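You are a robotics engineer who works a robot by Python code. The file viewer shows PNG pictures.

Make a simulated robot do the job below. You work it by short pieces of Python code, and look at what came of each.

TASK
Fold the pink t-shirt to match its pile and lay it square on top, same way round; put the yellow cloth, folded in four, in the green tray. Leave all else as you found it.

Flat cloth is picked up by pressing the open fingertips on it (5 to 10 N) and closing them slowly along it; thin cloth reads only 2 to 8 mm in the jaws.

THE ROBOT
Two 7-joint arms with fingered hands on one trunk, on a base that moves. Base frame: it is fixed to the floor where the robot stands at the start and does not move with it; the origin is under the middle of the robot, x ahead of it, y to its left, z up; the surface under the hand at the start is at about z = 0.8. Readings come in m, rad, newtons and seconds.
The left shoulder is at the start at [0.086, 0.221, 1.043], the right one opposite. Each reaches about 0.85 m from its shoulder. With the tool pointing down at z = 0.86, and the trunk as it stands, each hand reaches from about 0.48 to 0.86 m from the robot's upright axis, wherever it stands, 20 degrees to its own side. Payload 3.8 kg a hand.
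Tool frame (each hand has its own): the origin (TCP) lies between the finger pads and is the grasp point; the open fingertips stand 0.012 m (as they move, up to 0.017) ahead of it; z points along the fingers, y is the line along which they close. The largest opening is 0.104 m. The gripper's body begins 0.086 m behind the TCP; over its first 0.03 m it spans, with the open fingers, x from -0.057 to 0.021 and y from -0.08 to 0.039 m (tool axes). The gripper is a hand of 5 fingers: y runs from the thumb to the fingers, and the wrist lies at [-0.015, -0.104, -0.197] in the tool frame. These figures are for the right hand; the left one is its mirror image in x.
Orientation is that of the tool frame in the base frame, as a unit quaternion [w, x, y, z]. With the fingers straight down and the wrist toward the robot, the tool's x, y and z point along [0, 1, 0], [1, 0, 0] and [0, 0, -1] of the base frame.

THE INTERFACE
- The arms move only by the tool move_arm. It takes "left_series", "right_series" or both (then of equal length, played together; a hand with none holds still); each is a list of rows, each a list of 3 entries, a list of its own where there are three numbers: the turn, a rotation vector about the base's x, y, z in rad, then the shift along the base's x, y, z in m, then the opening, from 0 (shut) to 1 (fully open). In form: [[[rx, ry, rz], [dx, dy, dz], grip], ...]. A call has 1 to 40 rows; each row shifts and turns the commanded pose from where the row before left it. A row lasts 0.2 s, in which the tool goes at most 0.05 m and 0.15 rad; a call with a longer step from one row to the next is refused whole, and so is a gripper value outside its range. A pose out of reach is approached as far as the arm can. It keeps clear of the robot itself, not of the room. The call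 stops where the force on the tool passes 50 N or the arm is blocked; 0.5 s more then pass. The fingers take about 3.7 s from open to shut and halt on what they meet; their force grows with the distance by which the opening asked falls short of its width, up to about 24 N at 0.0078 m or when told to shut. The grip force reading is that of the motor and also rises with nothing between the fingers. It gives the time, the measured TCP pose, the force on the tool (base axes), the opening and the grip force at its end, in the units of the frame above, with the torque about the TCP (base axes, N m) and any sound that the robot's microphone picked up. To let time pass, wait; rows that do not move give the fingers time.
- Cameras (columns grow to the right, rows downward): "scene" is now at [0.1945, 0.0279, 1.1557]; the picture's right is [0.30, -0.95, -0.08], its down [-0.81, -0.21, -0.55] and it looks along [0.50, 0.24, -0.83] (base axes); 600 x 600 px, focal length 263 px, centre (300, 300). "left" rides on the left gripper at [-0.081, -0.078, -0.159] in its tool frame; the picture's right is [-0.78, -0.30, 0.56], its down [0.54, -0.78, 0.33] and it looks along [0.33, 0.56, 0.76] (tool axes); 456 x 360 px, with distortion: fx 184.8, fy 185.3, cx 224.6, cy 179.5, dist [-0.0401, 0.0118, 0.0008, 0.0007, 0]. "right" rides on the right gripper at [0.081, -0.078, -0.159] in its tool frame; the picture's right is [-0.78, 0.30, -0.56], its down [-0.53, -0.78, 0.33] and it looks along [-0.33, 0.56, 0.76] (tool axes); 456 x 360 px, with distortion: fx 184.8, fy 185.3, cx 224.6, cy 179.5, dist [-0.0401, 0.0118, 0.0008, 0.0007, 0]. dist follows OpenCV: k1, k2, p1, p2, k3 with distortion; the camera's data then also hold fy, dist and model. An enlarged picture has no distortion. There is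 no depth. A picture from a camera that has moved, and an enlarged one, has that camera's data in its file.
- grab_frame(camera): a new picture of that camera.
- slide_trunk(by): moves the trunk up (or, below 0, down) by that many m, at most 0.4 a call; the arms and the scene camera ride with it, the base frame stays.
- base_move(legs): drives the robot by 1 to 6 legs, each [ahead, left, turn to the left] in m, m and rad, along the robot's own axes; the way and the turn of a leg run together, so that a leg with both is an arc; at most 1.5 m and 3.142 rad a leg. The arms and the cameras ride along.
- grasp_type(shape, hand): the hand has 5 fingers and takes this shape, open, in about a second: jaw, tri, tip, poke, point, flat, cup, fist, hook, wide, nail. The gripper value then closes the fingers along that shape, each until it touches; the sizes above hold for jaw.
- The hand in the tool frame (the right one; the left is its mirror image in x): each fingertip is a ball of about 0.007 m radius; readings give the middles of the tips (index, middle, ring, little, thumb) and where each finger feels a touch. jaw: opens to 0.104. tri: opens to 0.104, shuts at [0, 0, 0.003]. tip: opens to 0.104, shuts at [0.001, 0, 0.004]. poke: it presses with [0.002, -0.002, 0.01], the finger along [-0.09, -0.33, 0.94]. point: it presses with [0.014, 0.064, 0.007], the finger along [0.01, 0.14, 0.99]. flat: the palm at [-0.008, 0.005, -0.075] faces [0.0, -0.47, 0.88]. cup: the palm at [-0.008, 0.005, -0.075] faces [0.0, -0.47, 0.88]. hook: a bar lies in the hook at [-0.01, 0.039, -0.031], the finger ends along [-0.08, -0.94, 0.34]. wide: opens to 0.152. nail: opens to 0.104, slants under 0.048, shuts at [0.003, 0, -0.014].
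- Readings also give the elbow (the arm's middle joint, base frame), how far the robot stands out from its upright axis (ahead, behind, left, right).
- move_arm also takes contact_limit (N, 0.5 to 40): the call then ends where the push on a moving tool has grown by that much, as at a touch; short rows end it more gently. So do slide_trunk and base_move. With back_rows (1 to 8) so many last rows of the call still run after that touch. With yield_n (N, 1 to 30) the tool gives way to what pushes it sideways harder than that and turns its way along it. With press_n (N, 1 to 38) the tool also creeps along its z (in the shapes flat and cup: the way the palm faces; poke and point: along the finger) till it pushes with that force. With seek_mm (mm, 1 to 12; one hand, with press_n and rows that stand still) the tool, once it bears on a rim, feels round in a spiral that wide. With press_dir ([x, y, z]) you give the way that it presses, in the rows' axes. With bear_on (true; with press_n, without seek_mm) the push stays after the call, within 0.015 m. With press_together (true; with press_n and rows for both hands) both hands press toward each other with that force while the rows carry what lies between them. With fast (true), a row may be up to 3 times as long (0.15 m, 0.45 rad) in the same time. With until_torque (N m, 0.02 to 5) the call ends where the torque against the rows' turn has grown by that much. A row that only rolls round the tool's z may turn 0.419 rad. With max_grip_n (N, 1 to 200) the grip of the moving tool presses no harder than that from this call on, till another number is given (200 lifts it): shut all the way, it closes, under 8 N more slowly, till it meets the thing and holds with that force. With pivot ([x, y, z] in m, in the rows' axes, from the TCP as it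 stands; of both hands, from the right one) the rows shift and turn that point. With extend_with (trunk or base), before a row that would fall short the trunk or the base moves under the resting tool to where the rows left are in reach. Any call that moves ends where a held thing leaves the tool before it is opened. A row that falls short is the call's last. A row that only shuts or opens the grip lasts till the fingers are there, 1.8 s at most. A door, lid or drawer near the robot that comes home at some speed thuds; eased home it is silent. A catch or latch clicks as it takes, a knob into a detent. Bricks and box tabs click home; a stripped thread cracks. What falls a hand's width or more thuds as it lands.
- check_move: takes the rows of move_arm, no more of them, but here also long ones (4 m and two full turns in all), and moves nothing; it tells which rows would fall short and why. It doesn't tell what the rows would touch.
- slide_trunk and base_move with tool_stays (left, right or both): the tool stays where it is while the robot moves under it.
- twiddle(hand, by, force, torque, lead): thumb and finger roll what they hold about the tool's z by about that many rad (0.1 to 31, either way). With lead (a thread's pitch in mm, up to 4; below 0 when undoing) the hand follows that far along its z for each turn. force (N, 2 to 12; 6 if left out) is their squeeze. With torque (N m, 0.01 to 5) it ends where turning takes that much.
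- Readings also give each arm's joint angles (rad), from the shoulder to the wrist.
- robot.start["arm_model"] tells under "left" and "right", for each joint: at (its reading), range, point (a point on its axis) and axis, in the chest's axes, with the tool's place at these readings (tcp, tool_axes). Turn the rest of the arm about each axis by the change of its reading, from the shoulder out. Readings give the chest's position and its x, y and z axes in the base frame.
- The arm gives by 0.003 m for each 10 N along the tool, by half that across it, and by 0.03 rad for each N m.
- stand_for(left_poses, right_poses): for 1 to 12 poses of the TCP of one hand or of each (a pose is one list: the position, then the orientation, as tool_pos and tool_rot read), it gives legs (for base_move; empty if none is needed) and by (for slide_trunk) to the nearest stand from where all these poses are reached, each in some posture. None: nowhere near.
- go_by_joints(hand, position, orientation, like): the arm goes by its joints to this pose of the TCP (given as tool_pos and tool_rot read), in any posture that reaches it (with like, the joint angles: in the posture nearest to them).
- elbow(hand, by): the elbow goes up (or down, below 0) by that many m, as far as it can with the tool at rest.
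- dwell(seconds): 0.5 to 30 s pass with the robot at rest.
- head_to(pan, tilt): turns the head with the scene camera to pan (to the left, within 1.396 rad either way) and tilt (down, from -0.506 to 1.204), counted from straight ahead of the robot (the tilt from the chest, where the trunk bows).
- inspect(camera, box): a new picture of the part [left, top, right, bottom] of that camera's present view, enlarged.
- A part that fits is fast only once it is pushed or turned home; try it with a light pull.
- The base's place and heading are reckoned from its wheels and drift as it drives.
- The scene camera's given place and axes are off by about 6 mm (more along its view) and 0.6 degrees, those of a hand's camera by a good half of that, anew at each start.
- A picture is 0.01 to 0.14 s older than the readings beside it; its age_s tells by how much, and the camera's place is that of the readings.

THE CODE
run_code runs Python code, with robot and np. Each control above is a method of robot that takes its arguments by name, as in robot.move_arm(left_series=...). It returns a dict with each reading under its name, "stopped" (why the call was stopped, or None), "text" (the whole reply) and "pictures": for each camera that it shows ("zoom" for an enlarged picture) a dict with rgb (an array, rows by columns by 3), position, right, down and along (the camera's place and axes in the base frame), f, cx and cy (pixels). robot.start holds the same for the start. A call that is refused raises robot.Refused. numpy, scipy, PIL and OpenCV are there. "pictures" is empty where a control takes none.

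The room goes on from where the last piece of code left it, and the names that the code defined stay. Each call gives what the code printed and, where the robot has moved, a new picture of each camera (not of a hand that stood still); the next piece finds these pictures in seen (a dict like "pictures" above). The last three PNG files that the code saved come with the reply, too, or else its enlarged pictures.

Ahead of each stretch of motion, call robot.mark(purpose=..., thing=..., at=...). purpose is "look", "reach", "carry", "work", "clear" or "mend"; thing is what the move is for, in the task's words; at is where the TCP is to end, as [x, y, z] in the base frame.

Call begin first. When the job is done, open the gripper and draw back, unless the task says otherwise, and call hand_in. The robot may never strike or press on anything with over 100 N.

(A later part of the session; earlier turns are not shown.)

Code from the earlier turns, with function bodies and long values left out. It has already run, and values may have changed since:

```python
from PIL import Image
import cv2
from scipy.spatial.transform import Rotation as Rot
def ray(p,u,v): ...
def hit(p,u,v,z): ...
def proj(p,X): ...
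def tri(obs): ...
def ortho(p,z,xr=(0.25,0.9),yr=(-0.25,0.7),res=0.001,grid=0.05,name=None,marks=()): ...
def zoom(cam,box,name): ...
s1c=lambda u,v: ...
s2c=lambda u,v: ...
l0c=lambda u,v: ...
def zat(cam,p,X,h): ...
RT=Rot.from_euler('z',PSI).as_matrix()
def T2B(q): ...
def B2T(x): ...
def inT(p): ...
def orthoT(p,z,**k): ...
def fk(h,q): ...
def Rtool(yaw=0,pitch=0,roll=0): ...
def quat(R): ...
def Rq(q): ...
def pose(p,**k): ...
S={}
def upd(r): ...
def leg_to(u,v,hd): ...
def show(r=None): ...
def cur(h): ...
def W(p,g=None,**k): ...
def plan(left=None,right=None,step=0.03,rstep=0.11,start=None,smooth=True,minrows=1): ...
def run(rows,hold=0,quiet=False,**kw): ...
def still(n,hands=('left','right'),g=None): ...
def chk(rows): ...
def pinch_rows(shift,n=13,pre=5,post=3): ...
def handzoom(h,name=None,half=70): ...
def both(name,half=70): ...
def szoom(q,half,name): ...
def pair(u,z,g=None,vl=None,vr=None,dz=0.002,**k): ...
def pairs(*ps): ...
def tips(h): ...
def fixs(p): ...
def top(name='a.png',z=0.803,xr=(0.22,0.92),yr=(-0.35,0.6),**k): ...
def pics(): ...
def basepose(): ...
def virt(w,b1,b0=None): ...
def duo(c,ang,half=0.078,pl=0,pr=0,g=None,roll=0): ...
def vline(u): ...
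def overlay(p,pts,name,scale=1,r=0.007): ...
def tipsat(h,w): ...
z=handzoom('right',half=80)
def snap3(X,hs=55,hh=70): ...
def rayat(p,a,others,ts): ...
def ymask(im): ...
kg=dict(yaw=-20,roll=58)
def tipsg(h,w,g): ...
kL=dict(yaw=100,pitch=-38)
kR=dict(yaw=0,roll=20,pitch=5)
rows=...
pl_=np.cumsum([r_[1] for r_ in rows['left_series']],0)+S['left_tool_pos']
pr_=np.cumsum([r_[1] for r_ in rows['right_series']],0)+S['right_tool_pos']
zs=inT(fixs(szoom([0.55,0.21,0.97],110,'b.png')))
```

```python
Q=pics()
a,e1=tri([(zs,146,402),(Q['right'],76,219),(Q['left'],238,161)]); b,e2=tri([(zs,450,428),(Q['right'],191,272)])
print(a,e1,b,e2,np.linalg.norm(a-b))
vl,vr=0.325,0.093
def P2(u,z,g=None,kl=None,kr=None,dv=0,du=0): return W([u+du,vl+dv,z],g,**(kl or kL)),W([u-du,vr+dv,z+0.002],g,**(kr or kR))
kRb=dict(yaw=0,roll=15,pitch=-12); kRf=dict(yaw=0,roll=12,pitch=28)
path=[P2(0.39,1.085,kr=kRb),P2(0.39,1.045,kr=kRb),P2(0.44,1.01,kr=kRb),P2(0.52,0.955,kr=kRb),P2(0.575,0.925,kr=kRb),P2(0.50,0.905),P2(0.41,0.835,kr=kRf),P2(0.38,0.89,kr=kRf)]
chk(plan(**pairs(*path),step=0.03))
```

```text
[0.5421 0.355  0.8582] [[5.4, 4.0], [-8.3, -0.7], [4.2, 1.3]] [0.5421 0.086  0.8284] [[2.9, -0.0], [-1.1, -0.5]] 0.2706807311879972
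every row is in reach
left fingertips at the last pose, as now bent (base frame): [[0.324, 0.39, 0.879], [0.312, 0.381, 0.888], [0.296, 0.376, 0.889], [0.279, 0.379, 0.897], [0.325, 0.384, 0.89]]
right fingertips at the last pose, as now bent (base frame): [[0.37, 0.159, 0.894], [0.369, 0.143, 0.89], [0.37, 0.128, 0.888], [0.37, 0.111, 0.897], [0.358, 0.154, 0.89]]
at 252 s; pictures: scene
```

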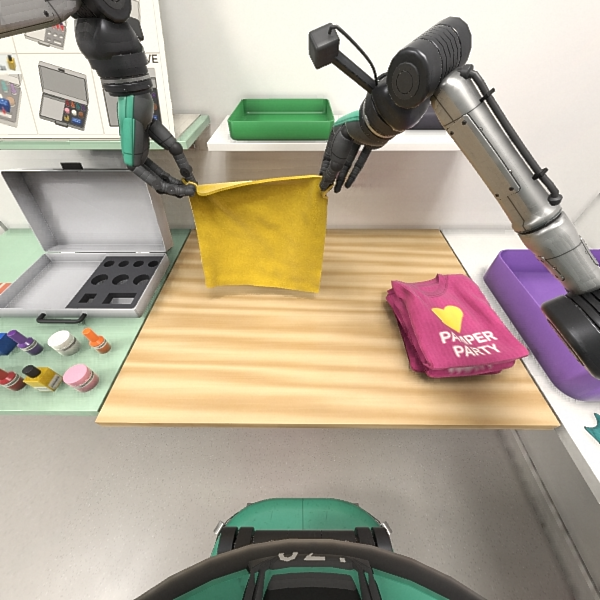

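```python
robot.mark(purpose='work',thing='yellow cloth: first fold',at=list(T2B([0.57,0.093,0.925])))
path=[P2(0.42,1.09,kr=kRb),P2(0.385,1.075,kr=kRb),P2(0.39,1.045,kr=kRb),P2(0.44,1.01,kr=kRb),P2(0.515,0.958,kr=kRb),P2(0.565,0.925,kr=kRb)]
r=run(plan(**pairs(*path),step=0.015,rstep=0.07))
zs=inT(fixs(szoom([0.50,0.21,0.84],100,'b.png'))); top('a.png',z=0.804,xr=(0.3,0.7),yr=(0.0,0.45),res=0.0007);
```

```text
rows 28
stopped: None t 258.4
left T [0.5658 0.3253 0.9251] F [-0.7, -0.5, 0.3] open 0.0012 gf 24.0 q [1.799, 0.632, -1.885, 1.197, 1.772, -1.372, 2.278] elbow [0.25 0.5  1.2 ]
right T [0.5651 0.0941 0.9266] F [0.3, 0.3, 0.0] open 0.0012 gf 24.0 q [1.262, 0.415, -1.086, 1.354, 0.956, -1.307, 0.915] elbow [ 0.25 -0.18  1.08]
["left joints allow a turn about the tool's z of: [1.571, -0.698]", "right joints allow a turn about the tool's z of: [1.222, -1.396]"]
at 259 s; pictures: scene, right, left, b.png, a.png
```

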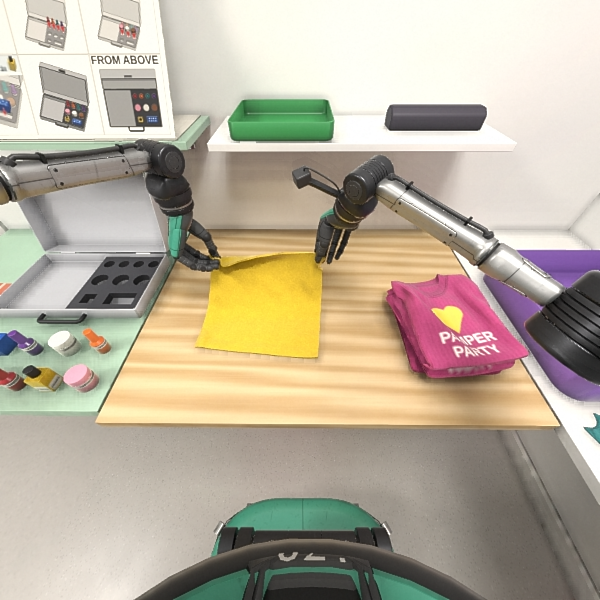

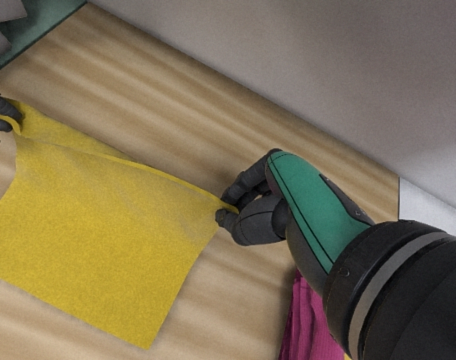

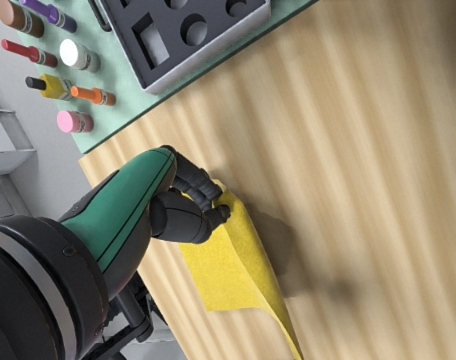

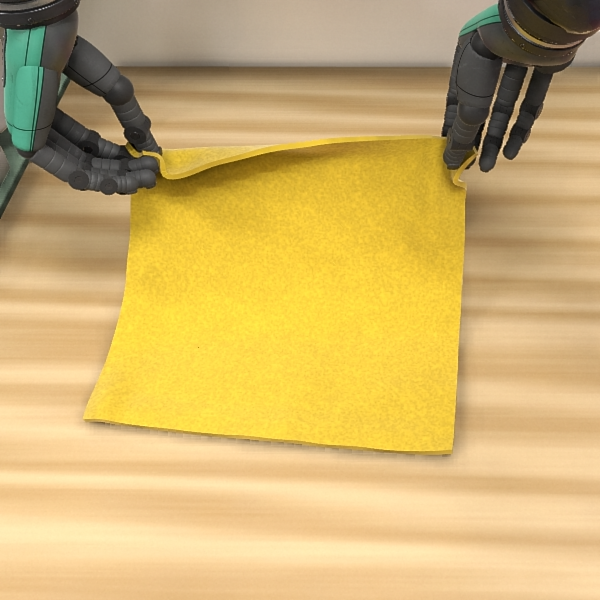

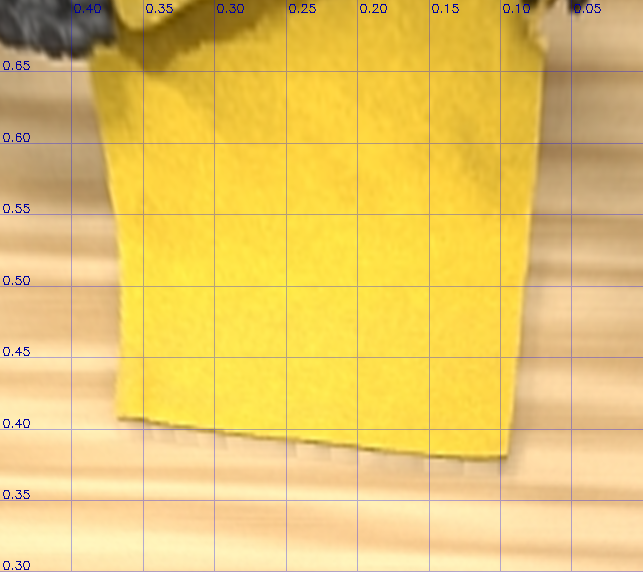

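```python
kL2=dict(yaw=97,pitch=-42); kR2=dict(yaw=-6,roll=14,pitch=32)
rows=plan(left=[W([0.525,0.335,0.915],**kL),W([0.47,0.343,0.877],**kL2),W([0.425,0.348,0.834],**kL2)],
          right=[W([0.515,0.102,0.917],yaw=-3,roll=15,pitch=5),W([0.455,0.110,0.879],yaw=-5,roll=14,pitch=22),W([0.404,0.115,0.836],**kR2)],step=0.013,rstep=0.07)
chk(rows)
robot.mark(purpose='work',thing='yellow cloth: first fold',at=list(T2B([0.404,0.115,0.836])))
r=run(rows)
zs=inT(fixs(szoom([0.46,0.23,0.82],90,'b.png'))); both('c.png',half=110); top('a.png',z=0.808,xr=(0.3,0.65),yr=(0.0,0.45),res=0.0007);
```

```text
every row is in reach
left fingertips at the last pose, as now bent (base frame): [[0.364, 0.418, 0.823], [0.352, 0.411, 0.832], [0.336, 0.406, 0.833], [0.318, 0.411, 0.84], [0.365, 0.414, 0.834]]
right fingertips at the last pose, as now bent (base frame): [[0.39, 0.182, 0.839], [0.389, 0.167, 0.834], [0.388, 0.152, 0.831], [0.386, 0.134, 0.84], [0.379, 0.179, 0.834]]
rows 15
stopped: None t 262.2
left T [0.4242 0.3481 0.8349] F [-0.2, -0.4, 0.4] open 0.0012 gf 23.8 q [1.724, 1.061, -1.995, 1.833, 1.55, -1.124, 2.463] elbow [0.17 0.6  1.17]
right T [0.4035 0.1156 0.8365] F [-0.2, 0.1, -0.5] open 0.0012 gf 24.3 q [0.731, 0.675, -1.47, 2.115, -0.543, -1.306, 1.751] elbow [ 0.14 -0.25  0.98]
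["left joints allow a turn about the tool's z of: [6.283, -1.571]", "right joints allow a turn about the tool's z of: [1.92, -6.109]"]
at 262 s; pictures: scene, right, left, b.png, c.png, a.png
```

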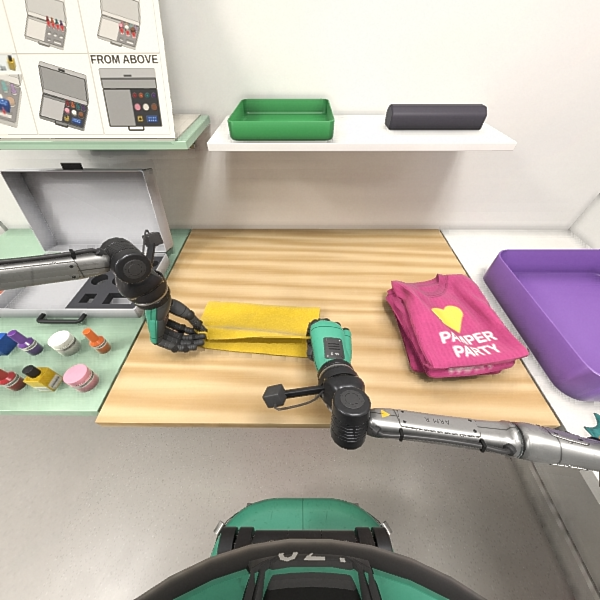

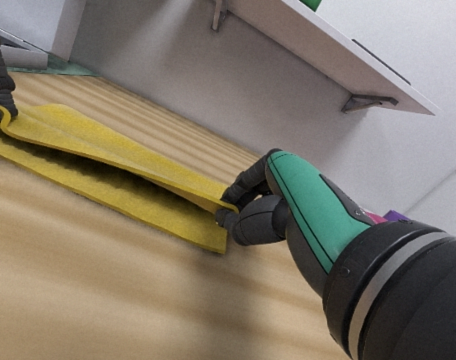

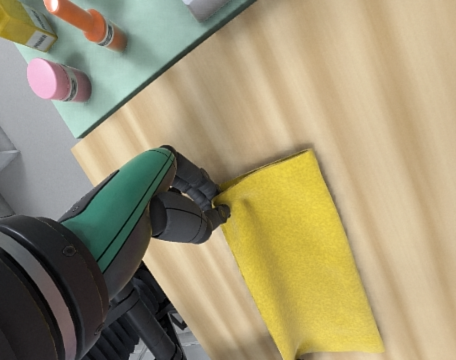

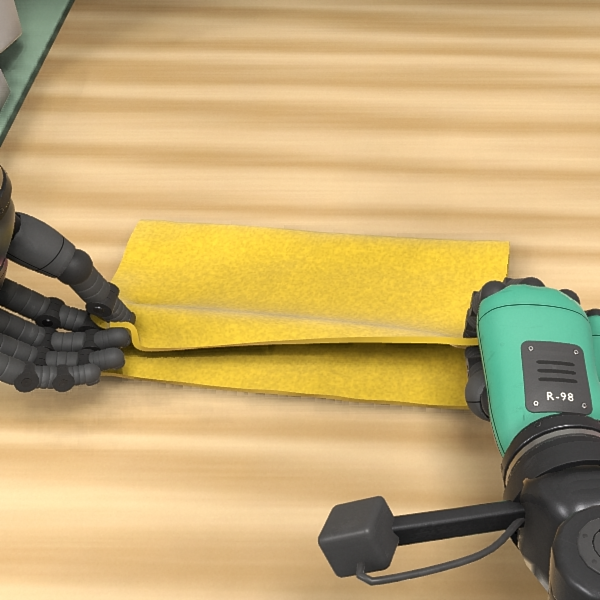

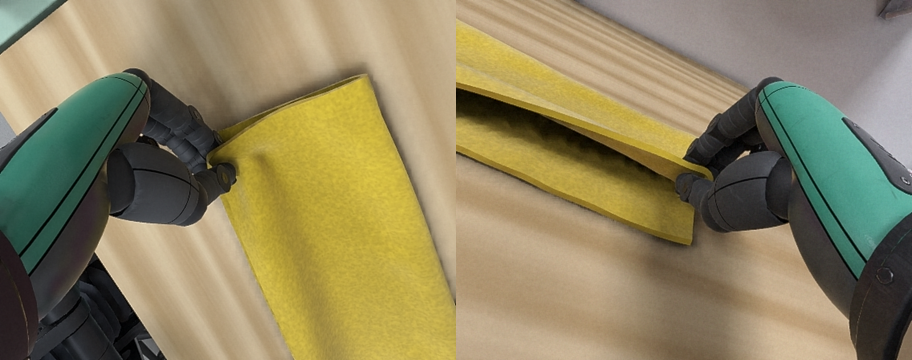

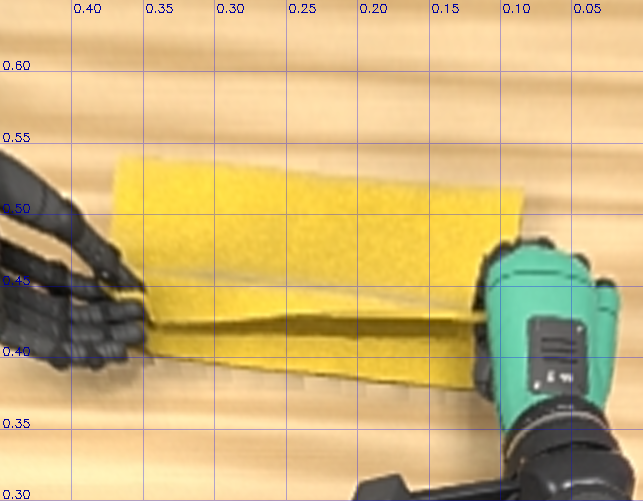

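```python
robot.mark(purpose='clear',thing='yellow cloth',at=list(T2B([0.35,0.08,0.90])))
rows=plan(left=[W([0.425,0.349,0.832],0.0,**kL2),W([0.425,0.352,0.833],0.22,**kL2),W([0.423,0.385,0.842],0.42,**kL2),W([0.425,0.41,0.875],0.45,yaw=92,pitch=-38)],
          right=[W([0.396,0.115,0.832],0.0,**kR2),W([0.393,0.114,0.834],0.22,**kR2),W([0.366,0.098,0.846],0.42,**kR2),W([0.35,0.075,0.885],0.45,yaw=-4,roll=10,pitch=28)],step=0.011)
chk(rows)
r=run(rows)
zs=inT(fixs(szoom([0.46,0.23,0.82],90,'b.png'))); top('a.png',z=0.808,xr=(0.3,0.65),yr=(0.0,0.45),res=0.0007);
```

```text
every row is in reach
left fingertips at the last pose, as now bent (base frame): [[0.355, 0.48, 0.863], [0.343, 0.473, 0.872], [0.326, 0.47, 0.873], [0.309, 0.476, 0.881], [0.356, 0.475, 0.874]]
right fingertips at the last pose, as now bent (base frame): [[0.344, 0.134, 0.886], [0.343, 0.119, 0.883], [0.342, 0.103, 0.881], [0.34, 0.086, 0.891], [0.332, 0.13, 0.883]]
rows 13
stopped: None t 266.1
left T [0.4256 0.4103 0.8757] F [-0.1, -0.2, 0.1] open 0.0445 gf 0.1 q [1.829, 1.182, -1.986, 1.826, 1.569, -1.271, 2.248] elbow [0.14 0.61 1.19]
right T [0.3496 0.0743 0.8852] F [0.0, -0.2, -0.4] open 0.0445 gf 0.0 q [0.728, 0.853, -1.44, 2.436, -0.424, -1.459, 1.621] elbow [ 0.12 -0.29  1.01]
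["left joints allow a turn about the tool's z of: [1.396, -1.745]", "right joints allow a turn about the tool's z of: [1.396, -1.745]"]
at 266 s; pictures: scene, right, left, b.png, a.png
```

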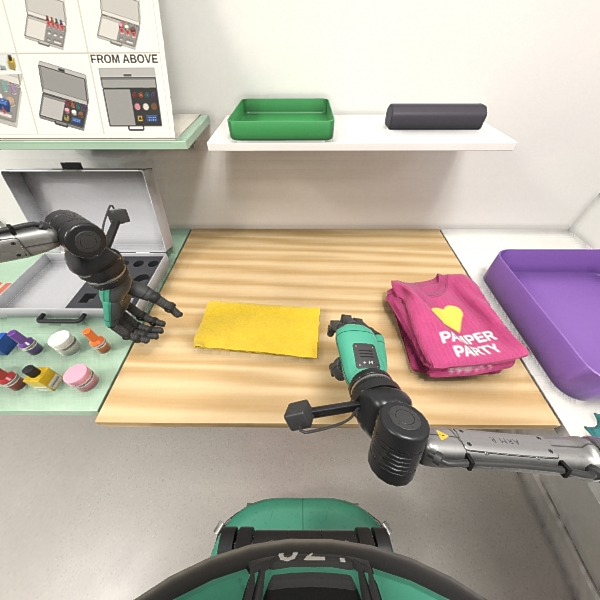

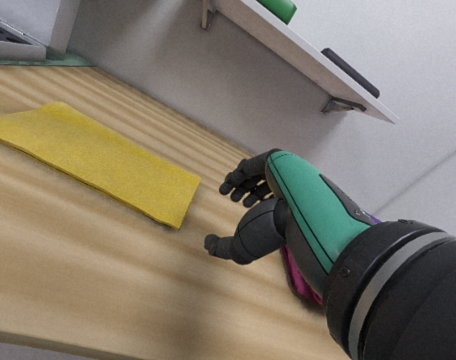

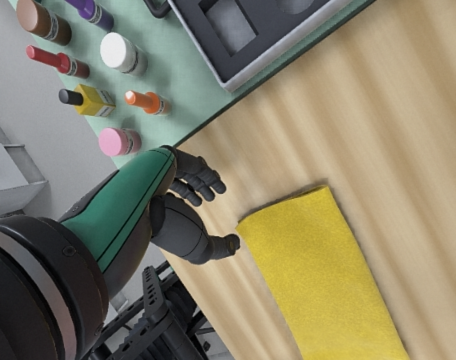

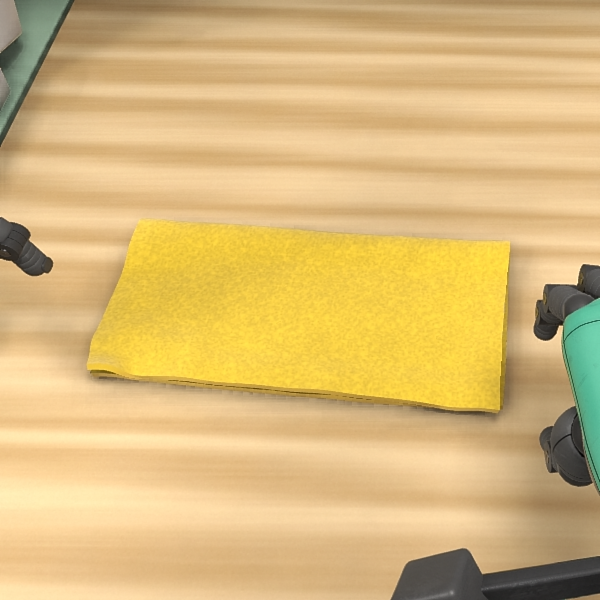

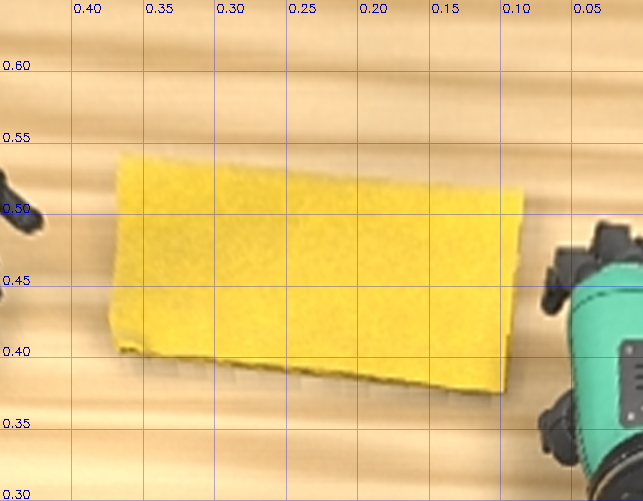

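```python
zt=inT(fixs(robot.inspect(camera='scene',box=[215,55,345,185])['pictures']['zoom'])); Image.fromarray(zt['rgb']).save('b.png')
Image.fromarray(cv2.resize(Q['right']['rgb'][0:150,90:310],None,fx=5,fy=5,interpolation=cv2.INTER_CUBIC)).save('a.png')
Image.fromarray(cv2.resize(Q['left']['rgb'][130:360,320:456],None,fx=4,fy=4,interpolation=cv2.INTER_CUBIC)).save('c.png')
print(Q['right']['position'],Q['left']['position'],zt['position'])
```

```text
[0.4616 0.113  1.2706] [0.6286 0.375  1.2729] [0.0913 0.1338 1.3076]
at 266 s; pictures: b.png, a.png, c.png
```

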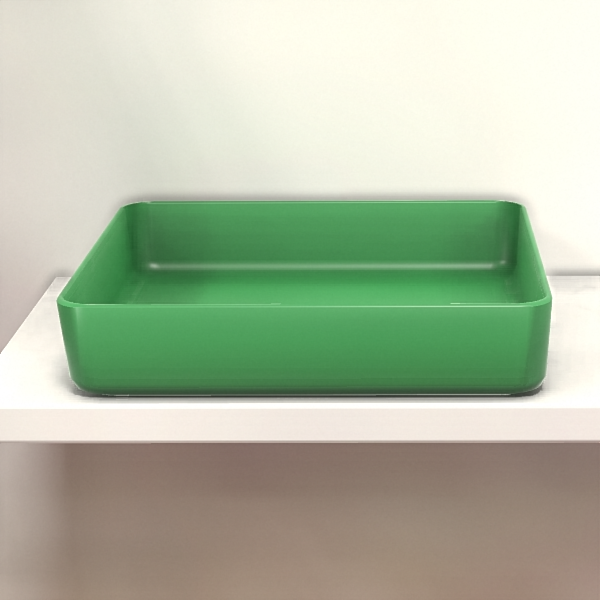

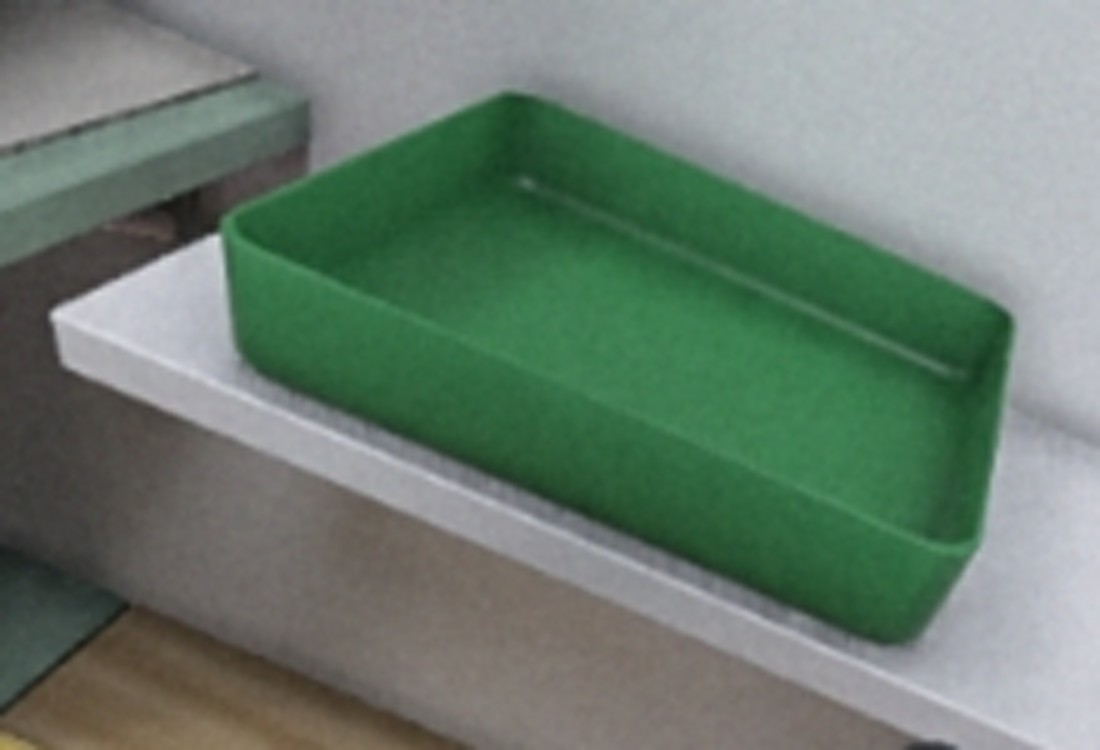

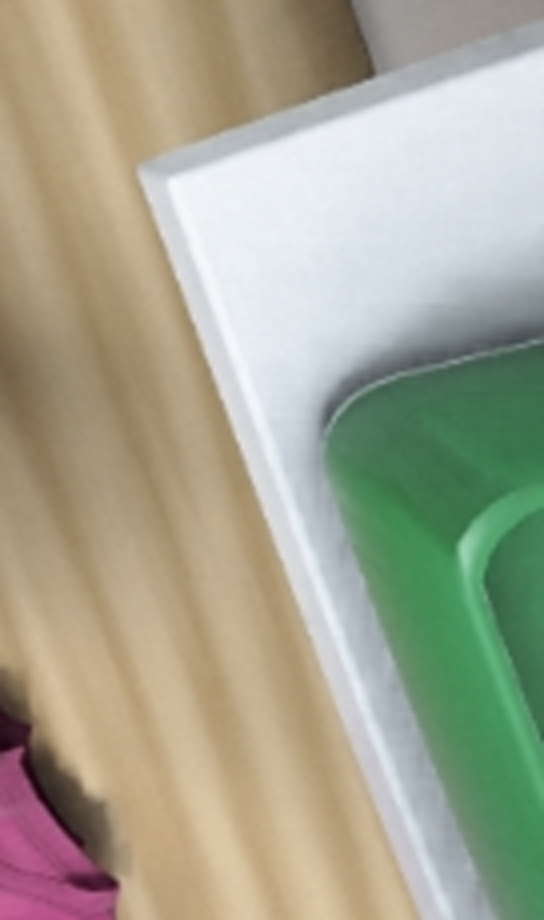

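```python
import inspect as _ins
show(S)
```

```text
stopped: None t 266.1
left T [0.4256 0.4103 0.8757] F [-0.1, -0.2, 0.1] open 0.0445 gf 0.1 q [1.829, 1.182, -1.986, 1.826, 1.569, -1.271, 2.248] elbow [0.14 0.61 1.19]
right T [0.3496 0.0743 0.8852] F [0.0, -0.2, -0.4] open 0.0445 gf 0.0 q [0.728, 0.853, -1.44, 2.436, -0.424, -1.459, 1.621] elbow [ 0.12 -0.29  1.01]
at 266 s; pictures: none, as the robot has not moved
```

```python
def qr(x,y): return (90+x/5,y/5)
obs={'NL':((60,303),qr(224,222)),'FL':((128,203),qr(512,93)),'FR':((522,203),qr(1012,318)),'NR':((550,303),qr(962,552))}
for k,(a,b) in obs.items():
    X,e=tri([(zt,*a),(Q['right'],*b)]); print(k,np.round(X,3),e)
print(tri([(zt,60,303),(Q['right'],*qr(224,222)),(Q['left'],320+468/4,130+545/4)]))
P=pics()
Image.fromarray(P['scene']['rgb']).resize((1000,1000),Image.LANCZOS).save('a.png')
Image.fromarray(zt['rgb']).save('b.png')
Image.fromarray(np.hstack([P['left']['rgb'],P['right']['rgb']])).resize((1824,720),Image.LANCZOS).save('c.png')
print(P['scene']['position'],zt['position'],Q['right']['position'])
```

```text
NL [0.691 0.271 1.161] [[3.6, 5.8], [-0.9, -2.3]]
FL [0.864 0.267 1.164] [[2.1, 4.6], [-0.2, -1.5]]
FR [0.836 0.068 1.17 ] [[-1.0, 0.3], [0.3, 0.0]]
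NR [0.676 0.07  1.166] [[-4.8, 1.7], [1.7, 0.3]]
(array([0.6827, 0.2689, 1.1622]), [[3.9, 9.6], [-3.7, -0.5], [13.6, 6.7]])
[0.0913 0.1338 1.3076] [0.0913 0.1338 1.3076] [0.4616 0.113  1.2706]
at 266 s; pictures: a.png, b.png, c.png
```

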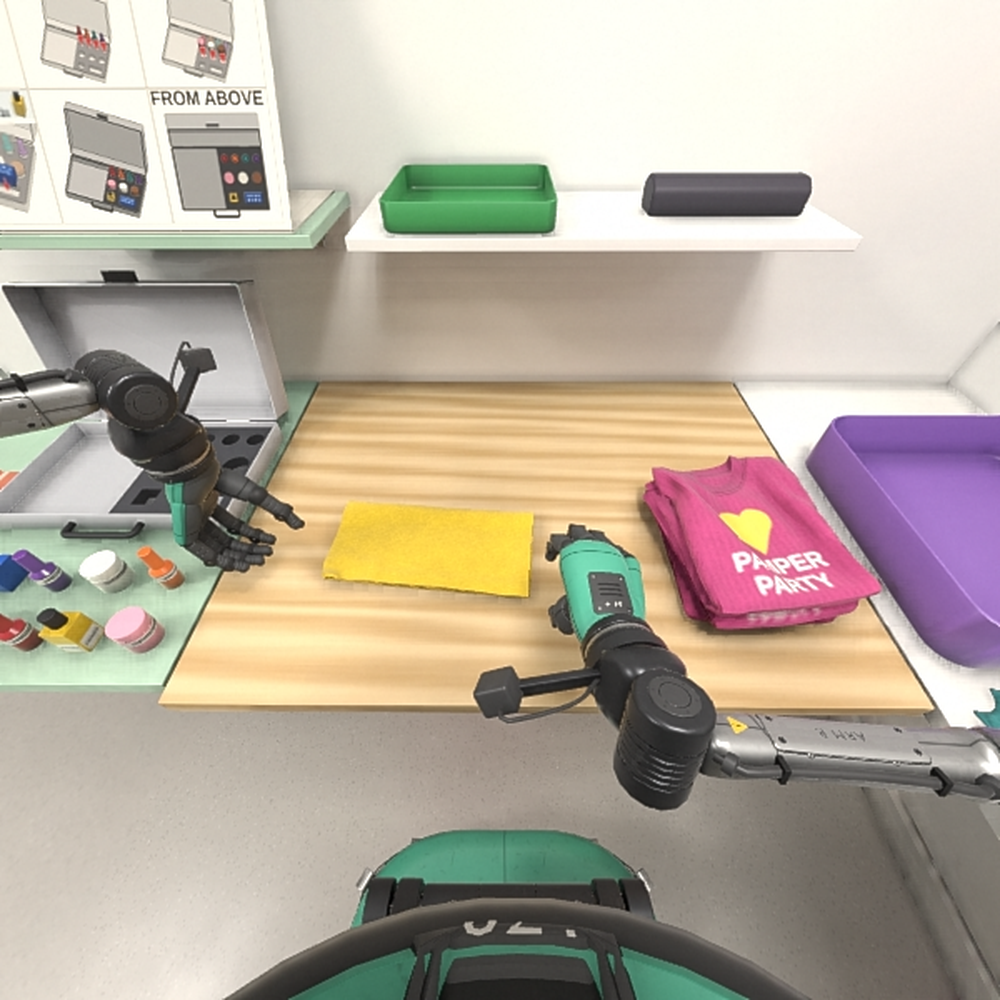

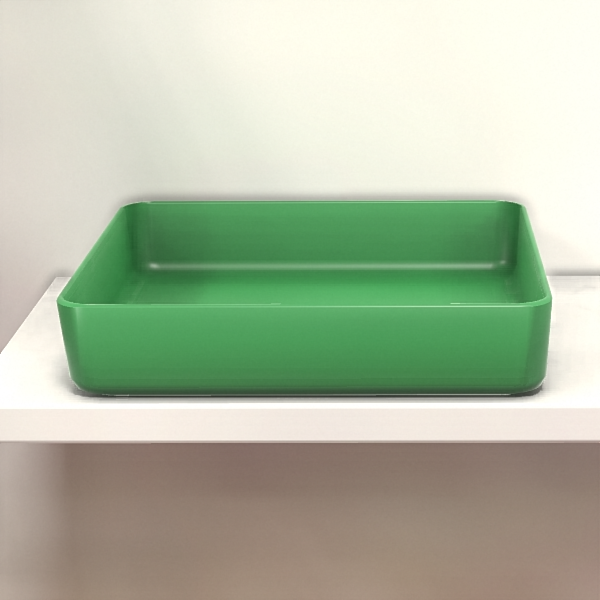

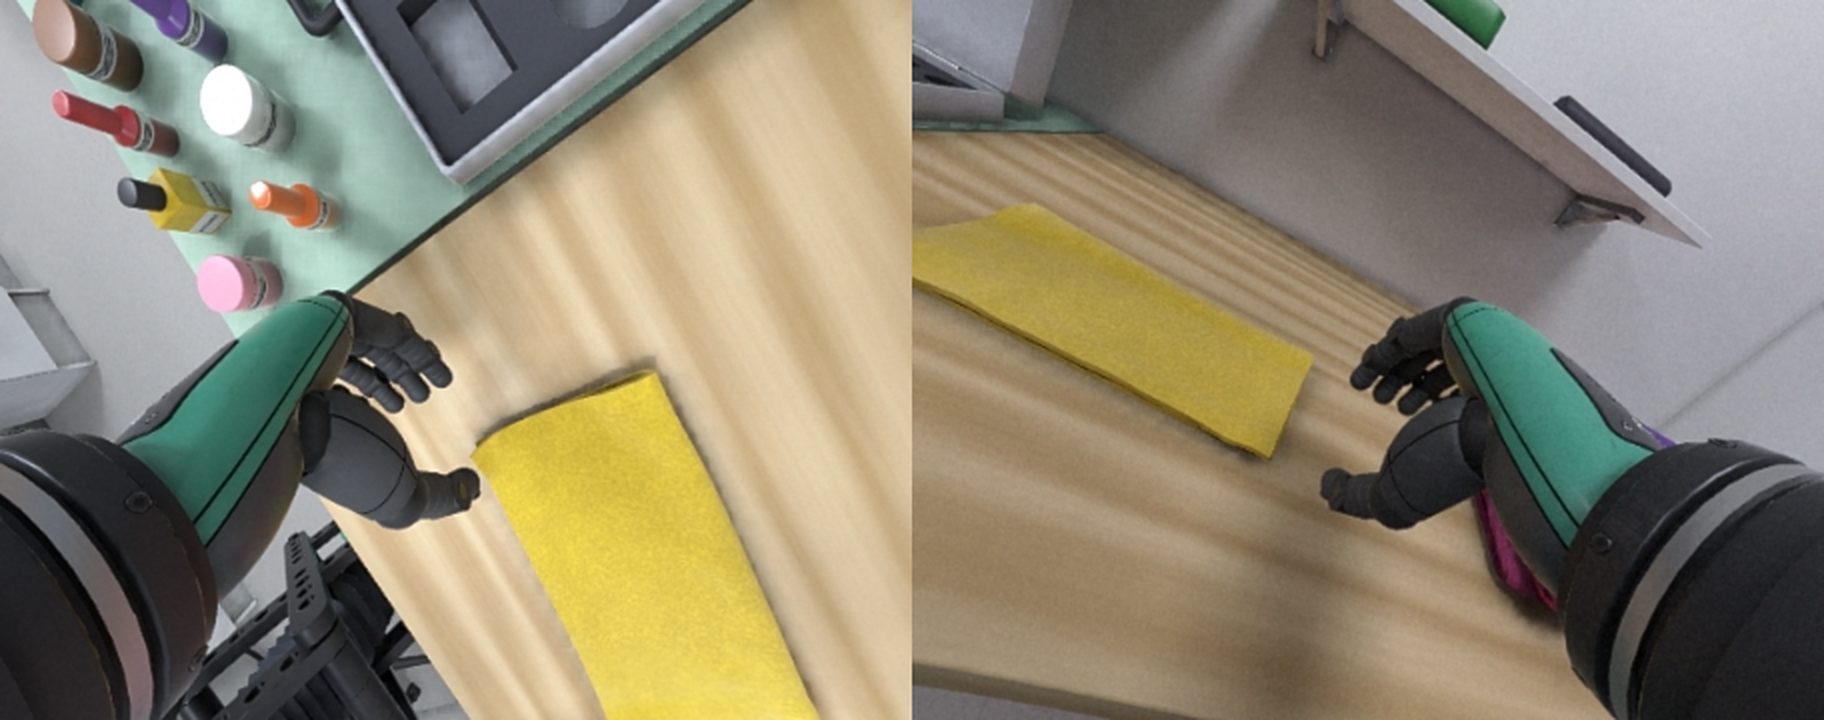

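```python
print(S['text'])
for zr in (1.165,1.172):
    print(zr,[np.round(hit(zt,*a,zr)[:2],3).tolist() for a,b in obs.values()],[np.round(hit(Q['right'],*b,zr)[:2],3).tolist() for a,b in obs.values()])
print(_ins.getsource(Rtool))
def pose(w):
    q=Rot.from_matrix(RT@w[1]).as_quat(); return [float(x) for x in T2B(w[0])]+[float(q[3]),float(q[0]),float(q[1]),float(q[2])]
for roll in (0,10,-10):
    ws=[W([0.765,0.235,1.31],yaw=90,roll=roll),W([0.765,0.235,1.25],yaw=90,roll=roll),W([0.765,0.12,1.16],yaw=90,pitch=25,roll=roll)]
    print(roll,np.round(ws[0][1][:,2],2),robot.stand_for(right_poses=[pose(w) for w in ws])['text'])
z=robot.inspect(camera='left',box=[0,100,300,337])['pictures']['zoom']; Image.fromarray(z['rgb']).save('a.png')
```

```text
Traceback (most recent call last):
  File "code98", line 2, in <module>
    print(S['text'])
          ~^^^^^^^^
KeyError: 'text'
at 266 s; pictures: none, as the robot has not moved
```

```python
for k,v in S.items():
    if k!='pictures': print(k,v)
for zr in (1.165,1.172):
    print(zr,[np.round(hit(zt,*a,zr)[:2],3).tolist() for a,b in obs.values()],[np.round(hit(Q['right'],*b,zr)[:2],3).tolist() for a,b in obs.values()])
def pose(w):
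    q=Rot.from_matrix(RT@w[1]).as_quat(); return [float(x) for x in T2B(w[0])]+[float(q[3]),float(q[0]),float(q[1]),float(q[2])]
for roll in (0,10,-10):
    ws=[W([0.765,0.235,1.31],yaw=90,roll=roll),W([0.765,0.235,1.25],yaw=90,roll=roll),W([0.765,0.12,1.16],yaw=90,pitch=25,roll=roll)]
    print(roll,np.round(ws[0][1][:,2],2),robot.stand_for(right_poses=[pose(w) for w in ws])['text'])
z=robot.inspect(camera='left',box=[0,100,300,337])['pictures']['zoom']; Image.fromarray(z['rgb']).save('a.png')
```

```text
stopped None
time 266.1
left_tool_pos [0.3537, 0.4737, 0.8757]
left_tool_rot [0.036, -0.094, 0.94, -0.325]
left_contact_force [-0.1, -0.2, 0.1]
left_moment [0.01, -0.03, -0.02]
left_opening 0.0445
left_grasp_force 0.1
left_shape jaw
left_fingertips [[-0.0065, 0.03, 0.0045], [0.0105, 0.03, 0.0047], [0.0282, 0.0312, 0.0001], [0.0437, 0.0314, -0.0122], [0.0013, -0.0309, 0.0032]]
left_joint angles [1.829, 1.182, -1.986, 1.826, 1.569, -1.271, 2.248]
left_elbow [0.0371, 0.6289, 1.1869]
right_tool_pos [0.333, 0.1298, 0.8852]
right_tool_rot [0.102, 0.635, 0.728, 0.237]
right_contact_force [0.0, -0.2, -0.4]
right_moment [0.03, -0.02, 0.05]
right_opening 0.0445
right_grasp_force 0.0
right_shape jaw
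right_fingertips [[0.0058, 0.0296, 0.0037], [-0.011, 0.0314, 0.0043], [-0.0282, 0.0298, -0.0001], [-0.0423, 0.0329, -0.0117], [0.0002, -0.0305, 0.0038]]
right_joint angles [0.728, 0.853, -1.44, 2.436, -0.424, -1.459, 1.621]
right_elbow [0.1681, -0.2651, 1.007]
trunk travel left (down, up) [-0.255, 0.201]
robot x, y, heading [-0.0625, 0.1251, 0.155]
stands out [0.5, 0.37, 0.55, 0.47]
chest position [-0.0628, 0.1261, 1.1827]
chest axes [[0.9822, 0.1537, -0.1081], [-0.1546, 0.988, 0.0001], [0.1068, 0.0167, 0.9941]]
head pan, tilt [0.002, 0.719]
left joints allow a turn about the tool's z of [1.396, -1.745]
right joints allow a turn about the tool's z of [1.396, -1.745]
left_mean force [-0.05, -0.02, -0.1]
right_mean force [0.33, -0.2, -0.1]
cut short leg 1
right hand out of reach, approached as far as the arm can row 2 (row 2: the arm is stretched; short by 0.0 m and 0.0 rad)
stopped in row 11 (left hand) the force on the tool changed by as much as was asked; the commanded pose now lies on the row's line, as far along as the tool got
1.165 [[0.685, 0.27], [0.868, 0.268], [0.865, 0.065], [0.683, 0.067]] [[0.679, 0.262], [0.852, 0.261], [0.854, 0.066], [0.677, 0.071]]
1.172 [[0.656, 0.264], [0.83, 0.262], [0.827, 0.068], [0.654, 0.07]] [[0.665, 0.252], [0.826, 0.252], [0.828, 0.069], [0.663, 0.074]]
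0 [ 0.  0. -1.] legs: [[0.075, -0.075, 0.0], [0.0, 0.0, 1.571]]
by: 0.2
10 [-0.17  0.   -0.98] legs: [[0.075, -0.075, 0.0], [0.0, 0.0, 1.571]]
by: 0.2
-10 [ 0.17 -0.   -0.98] legs: [[0.075, -0.075, 0.0], [0.0, 0.0, 1.571]]
by: 0.2
at 266 s; pictures: scene, a.png
```

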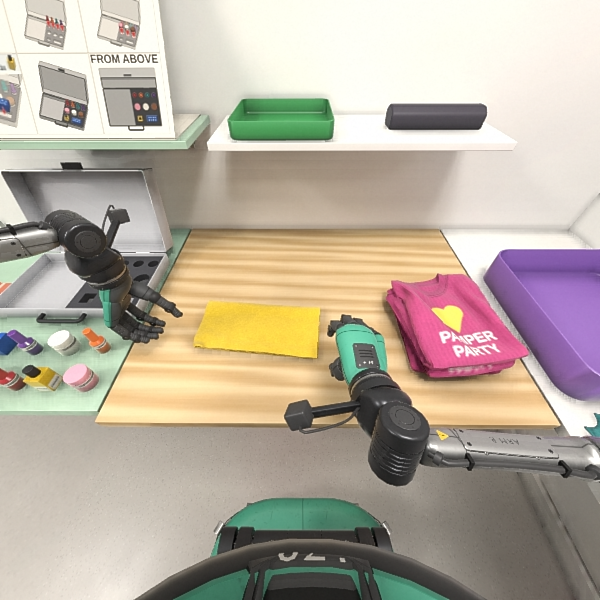

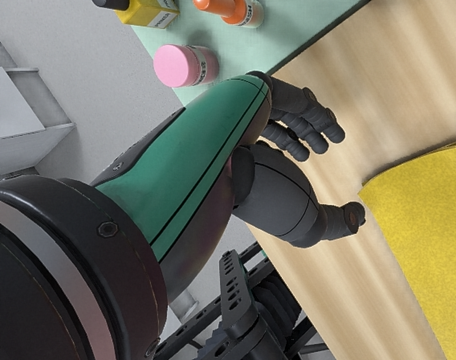

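```python
for (px,py) in ((302,498),(302,530),(302,545)):
    print((px,py),[np.round(hit(P['scene'],px,py,z),3).tolist() for z in (0.2,0.3,0.45,0.6,0.8,1.0)])
z=robot.inspect(camera='left',box=[110,240,262,360])['pictures']['zoom']; Image.fromarray(z['rgb']).save('a.png'); zk=inT(z)
z=robot.inspect(camera='scene',box=[190,440,410,600])['pictures']['zoom']; Image.fromarray(z['rgb']).save('b.png'); zk2=inT(z)
am=robot.start['arm_model']['right']; print(am)
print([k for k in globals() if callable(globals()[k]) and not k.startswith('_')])
```

```text
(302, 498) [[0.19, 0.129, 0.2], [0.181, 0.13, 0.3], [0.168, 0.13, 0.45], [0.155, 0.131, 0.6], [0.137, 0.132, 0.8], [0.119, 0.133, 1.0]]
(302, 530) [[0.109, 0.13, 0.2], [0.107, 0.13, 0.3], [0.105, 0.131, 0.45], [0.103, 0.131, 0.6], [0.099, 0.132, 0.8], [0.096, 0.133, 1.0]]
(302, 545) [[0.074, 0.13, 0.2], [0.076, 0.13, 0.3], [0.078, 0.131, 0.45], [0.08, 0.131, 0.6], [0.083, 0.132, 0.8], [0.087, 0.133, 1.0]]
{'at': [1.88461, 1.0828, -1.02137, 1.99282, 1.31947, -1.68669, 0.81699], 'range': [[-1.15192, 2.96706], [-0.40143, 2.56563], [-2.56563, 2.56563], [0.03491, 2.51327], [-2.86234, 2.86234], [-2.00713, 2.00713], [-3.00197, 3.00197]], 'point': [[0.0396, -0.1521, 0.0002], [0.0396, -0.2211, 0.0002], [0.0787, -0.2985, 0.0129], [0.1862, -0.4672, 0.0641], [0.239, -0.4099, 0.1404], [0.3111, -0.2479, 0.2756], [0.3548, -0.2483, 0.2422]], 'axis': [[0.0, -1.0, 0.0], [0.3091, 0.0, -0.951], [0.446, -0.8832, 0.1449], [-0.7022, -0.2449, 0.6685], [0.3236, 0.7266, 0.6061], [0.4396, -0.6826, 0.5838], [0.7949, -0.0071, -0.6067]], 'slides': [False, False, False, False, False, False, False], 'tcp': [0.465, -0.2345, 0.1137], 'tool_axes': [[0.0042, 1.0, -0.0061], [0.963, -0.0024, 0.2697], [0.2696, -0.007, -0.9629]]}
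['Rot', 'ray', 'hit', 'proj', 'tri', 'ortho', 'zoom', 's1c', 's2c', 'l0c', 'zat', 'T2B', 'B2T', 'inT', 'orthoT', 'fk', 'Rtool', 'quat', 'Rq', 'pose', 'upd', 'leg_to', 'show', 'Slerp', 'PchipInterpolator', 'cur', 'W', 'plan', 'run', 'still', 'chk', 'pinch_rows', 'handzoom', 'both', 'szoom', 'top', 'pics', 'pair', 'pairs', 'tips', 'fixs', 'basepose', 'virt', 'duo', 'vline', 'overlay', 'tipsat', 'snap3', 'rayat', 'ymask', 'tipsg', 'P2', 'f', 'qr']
at 266 s; pictures: a.png, b.png
```

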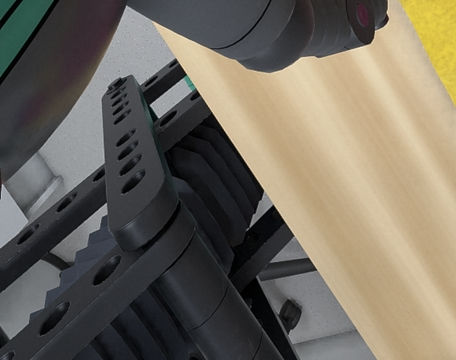

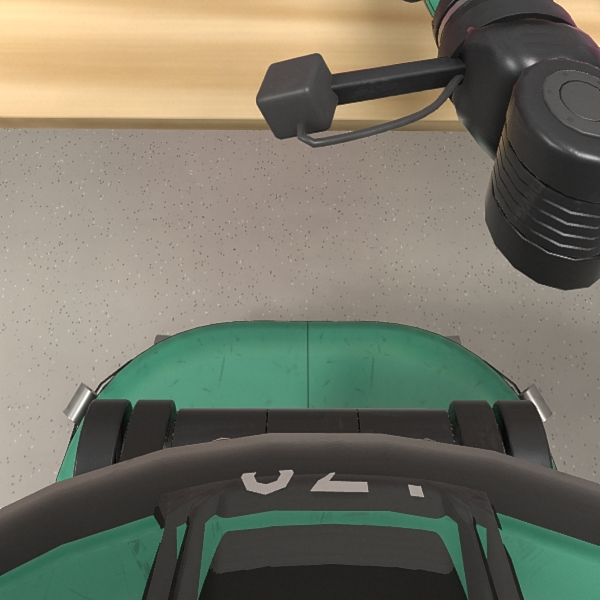

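```python
print(np.round(hit(zk,150,228,0.8),3),[np.round(zk['position']+ray(zk,150,228)*t,3).tolist() for t in (0.45,0.5,0.55,0.6,0.65)])
zs=inT(fixs(szoom([0.459,0.229,0.805],90,'b.png')))
ims=[]
for nm,p in (('scene',zs),('left',P['left']),('right',P['right'])):
    us=np.arange(0.60,0.33,-0.0005); vs=np.arange(0.42,0.04,-0.0005)
    U,V=np.meshgrid(us,vs,indexing='ij'); X=np.stack([U,V,np.full_like(U,0.805)],-1).reshape(-1,3)
    d=X-p['position']; x=d@p['right']/(d@p['along']); y=d@p['down']/(d@p['along'])
    if nm!='scene':
        r2=x*x+y*y; k=1-0.0401*r2+0.0118*r2*r2; x,y=x*k+2*0.0008*x*y+0.0007*(r2+2*x*x),y*k+0.0008*(r2+2*y*y)+2*0.0007*x*y
    mx=(x*p['f']+p['cx']).reshape(U.shape).astype('f4'); my=(y*p.get('fy',p['f'])+p['cy']).reshape(U.shape).astype('f4')
    import cv2
    im=cv2.remap(p['rgb'],mx,my,cv2.INTER_LINEAR)
    m=((im[...,0].astype(int)-im[...,2])>115)&(im[...,2]<75)
    n,lab,st,ce=cv2.connectedComponentsWithStats(m.astype('u1')); i=1+np.argmax(st[1:,4]); mm=lab==i
    pts=np.stack([U[mm],V[mm]],1); rr=cv2.minAreaRect((pts*1000).astype('f4')); print(nm,pts.mean(0).round(4),rr)
    ims.append(im)
Image.fromarray(np.vstack(ims)).save('a.png')
YW=84.6
Rw=[W([0.40,0.15,0.89],yaw=35,pitch=14,roll=0),W([0.455,0.225,0.86],yaw=YW,roll=-10),W([0.455,0.229,0.826],0.45,yaw=YW,roll=-10)]
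Lw=[W([0.39,0.43,0.92],yaw=50,pitch=-15),W([0.35,0.44,0.93],yaw=0,pitch=12),W([0.34,0.44,0.93],yaw=-15,pitch=18)]
rows=plan(left=Lw,right=Rw); chk(rows); print(len(rows['left_series']))
```

```text
[0.143 0.276 0.8  ] [[0.16, 0.285, 0.812], [0.122, 0.266, 0.785], [0.084, 0.248, 0.759], [0.045, 0.229, 0.732], [0.007, 0.211, 0.706]]
scene [0.4639 0.2267] ((458.57763671875, 231.501708984375), (284.6862487792969, 140.07618713378906), 84.76919555664062)
left [0.4654 0.3227] ((455.8877258300781, 304.68096923828125), (138.50225830078125, 132.3061065673828), 85.96659088134766)
right [0.5081 0.1037] ((507.8507080078125, 103.61425018310547), (25.284629821777344, 37.33280944824219), 15.708637237548828)
left hand would fall short: row 17 (row 17: joint 4 at its end (1 is at the shoulder); short by 0.004 m and 0.087 rad; another posture of the arm reaches the last pose; with extend_with the robot looks for a place from which the rows are in reach)
left fingertips at the last pose, as now bent (base frame): [[0.293, 0.48, 0.935], [0.295, 0.497, 0.934], [0.296, 0.514, 0.939], [0.295, 0.529, 0.951], [0.236, 0.493, 0.917]]
right fingertips at the last pose, as now bent (base frame): [[0.406, 0.329, 0.821], [0.422, 0.331, 0.824], [0.438, 0.331, 0.83], [0.45, 0.335, 0.845], [0.415, 0.269, 0.823]]
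20
at 266 s; pictures: scene, b.png, a.png
```

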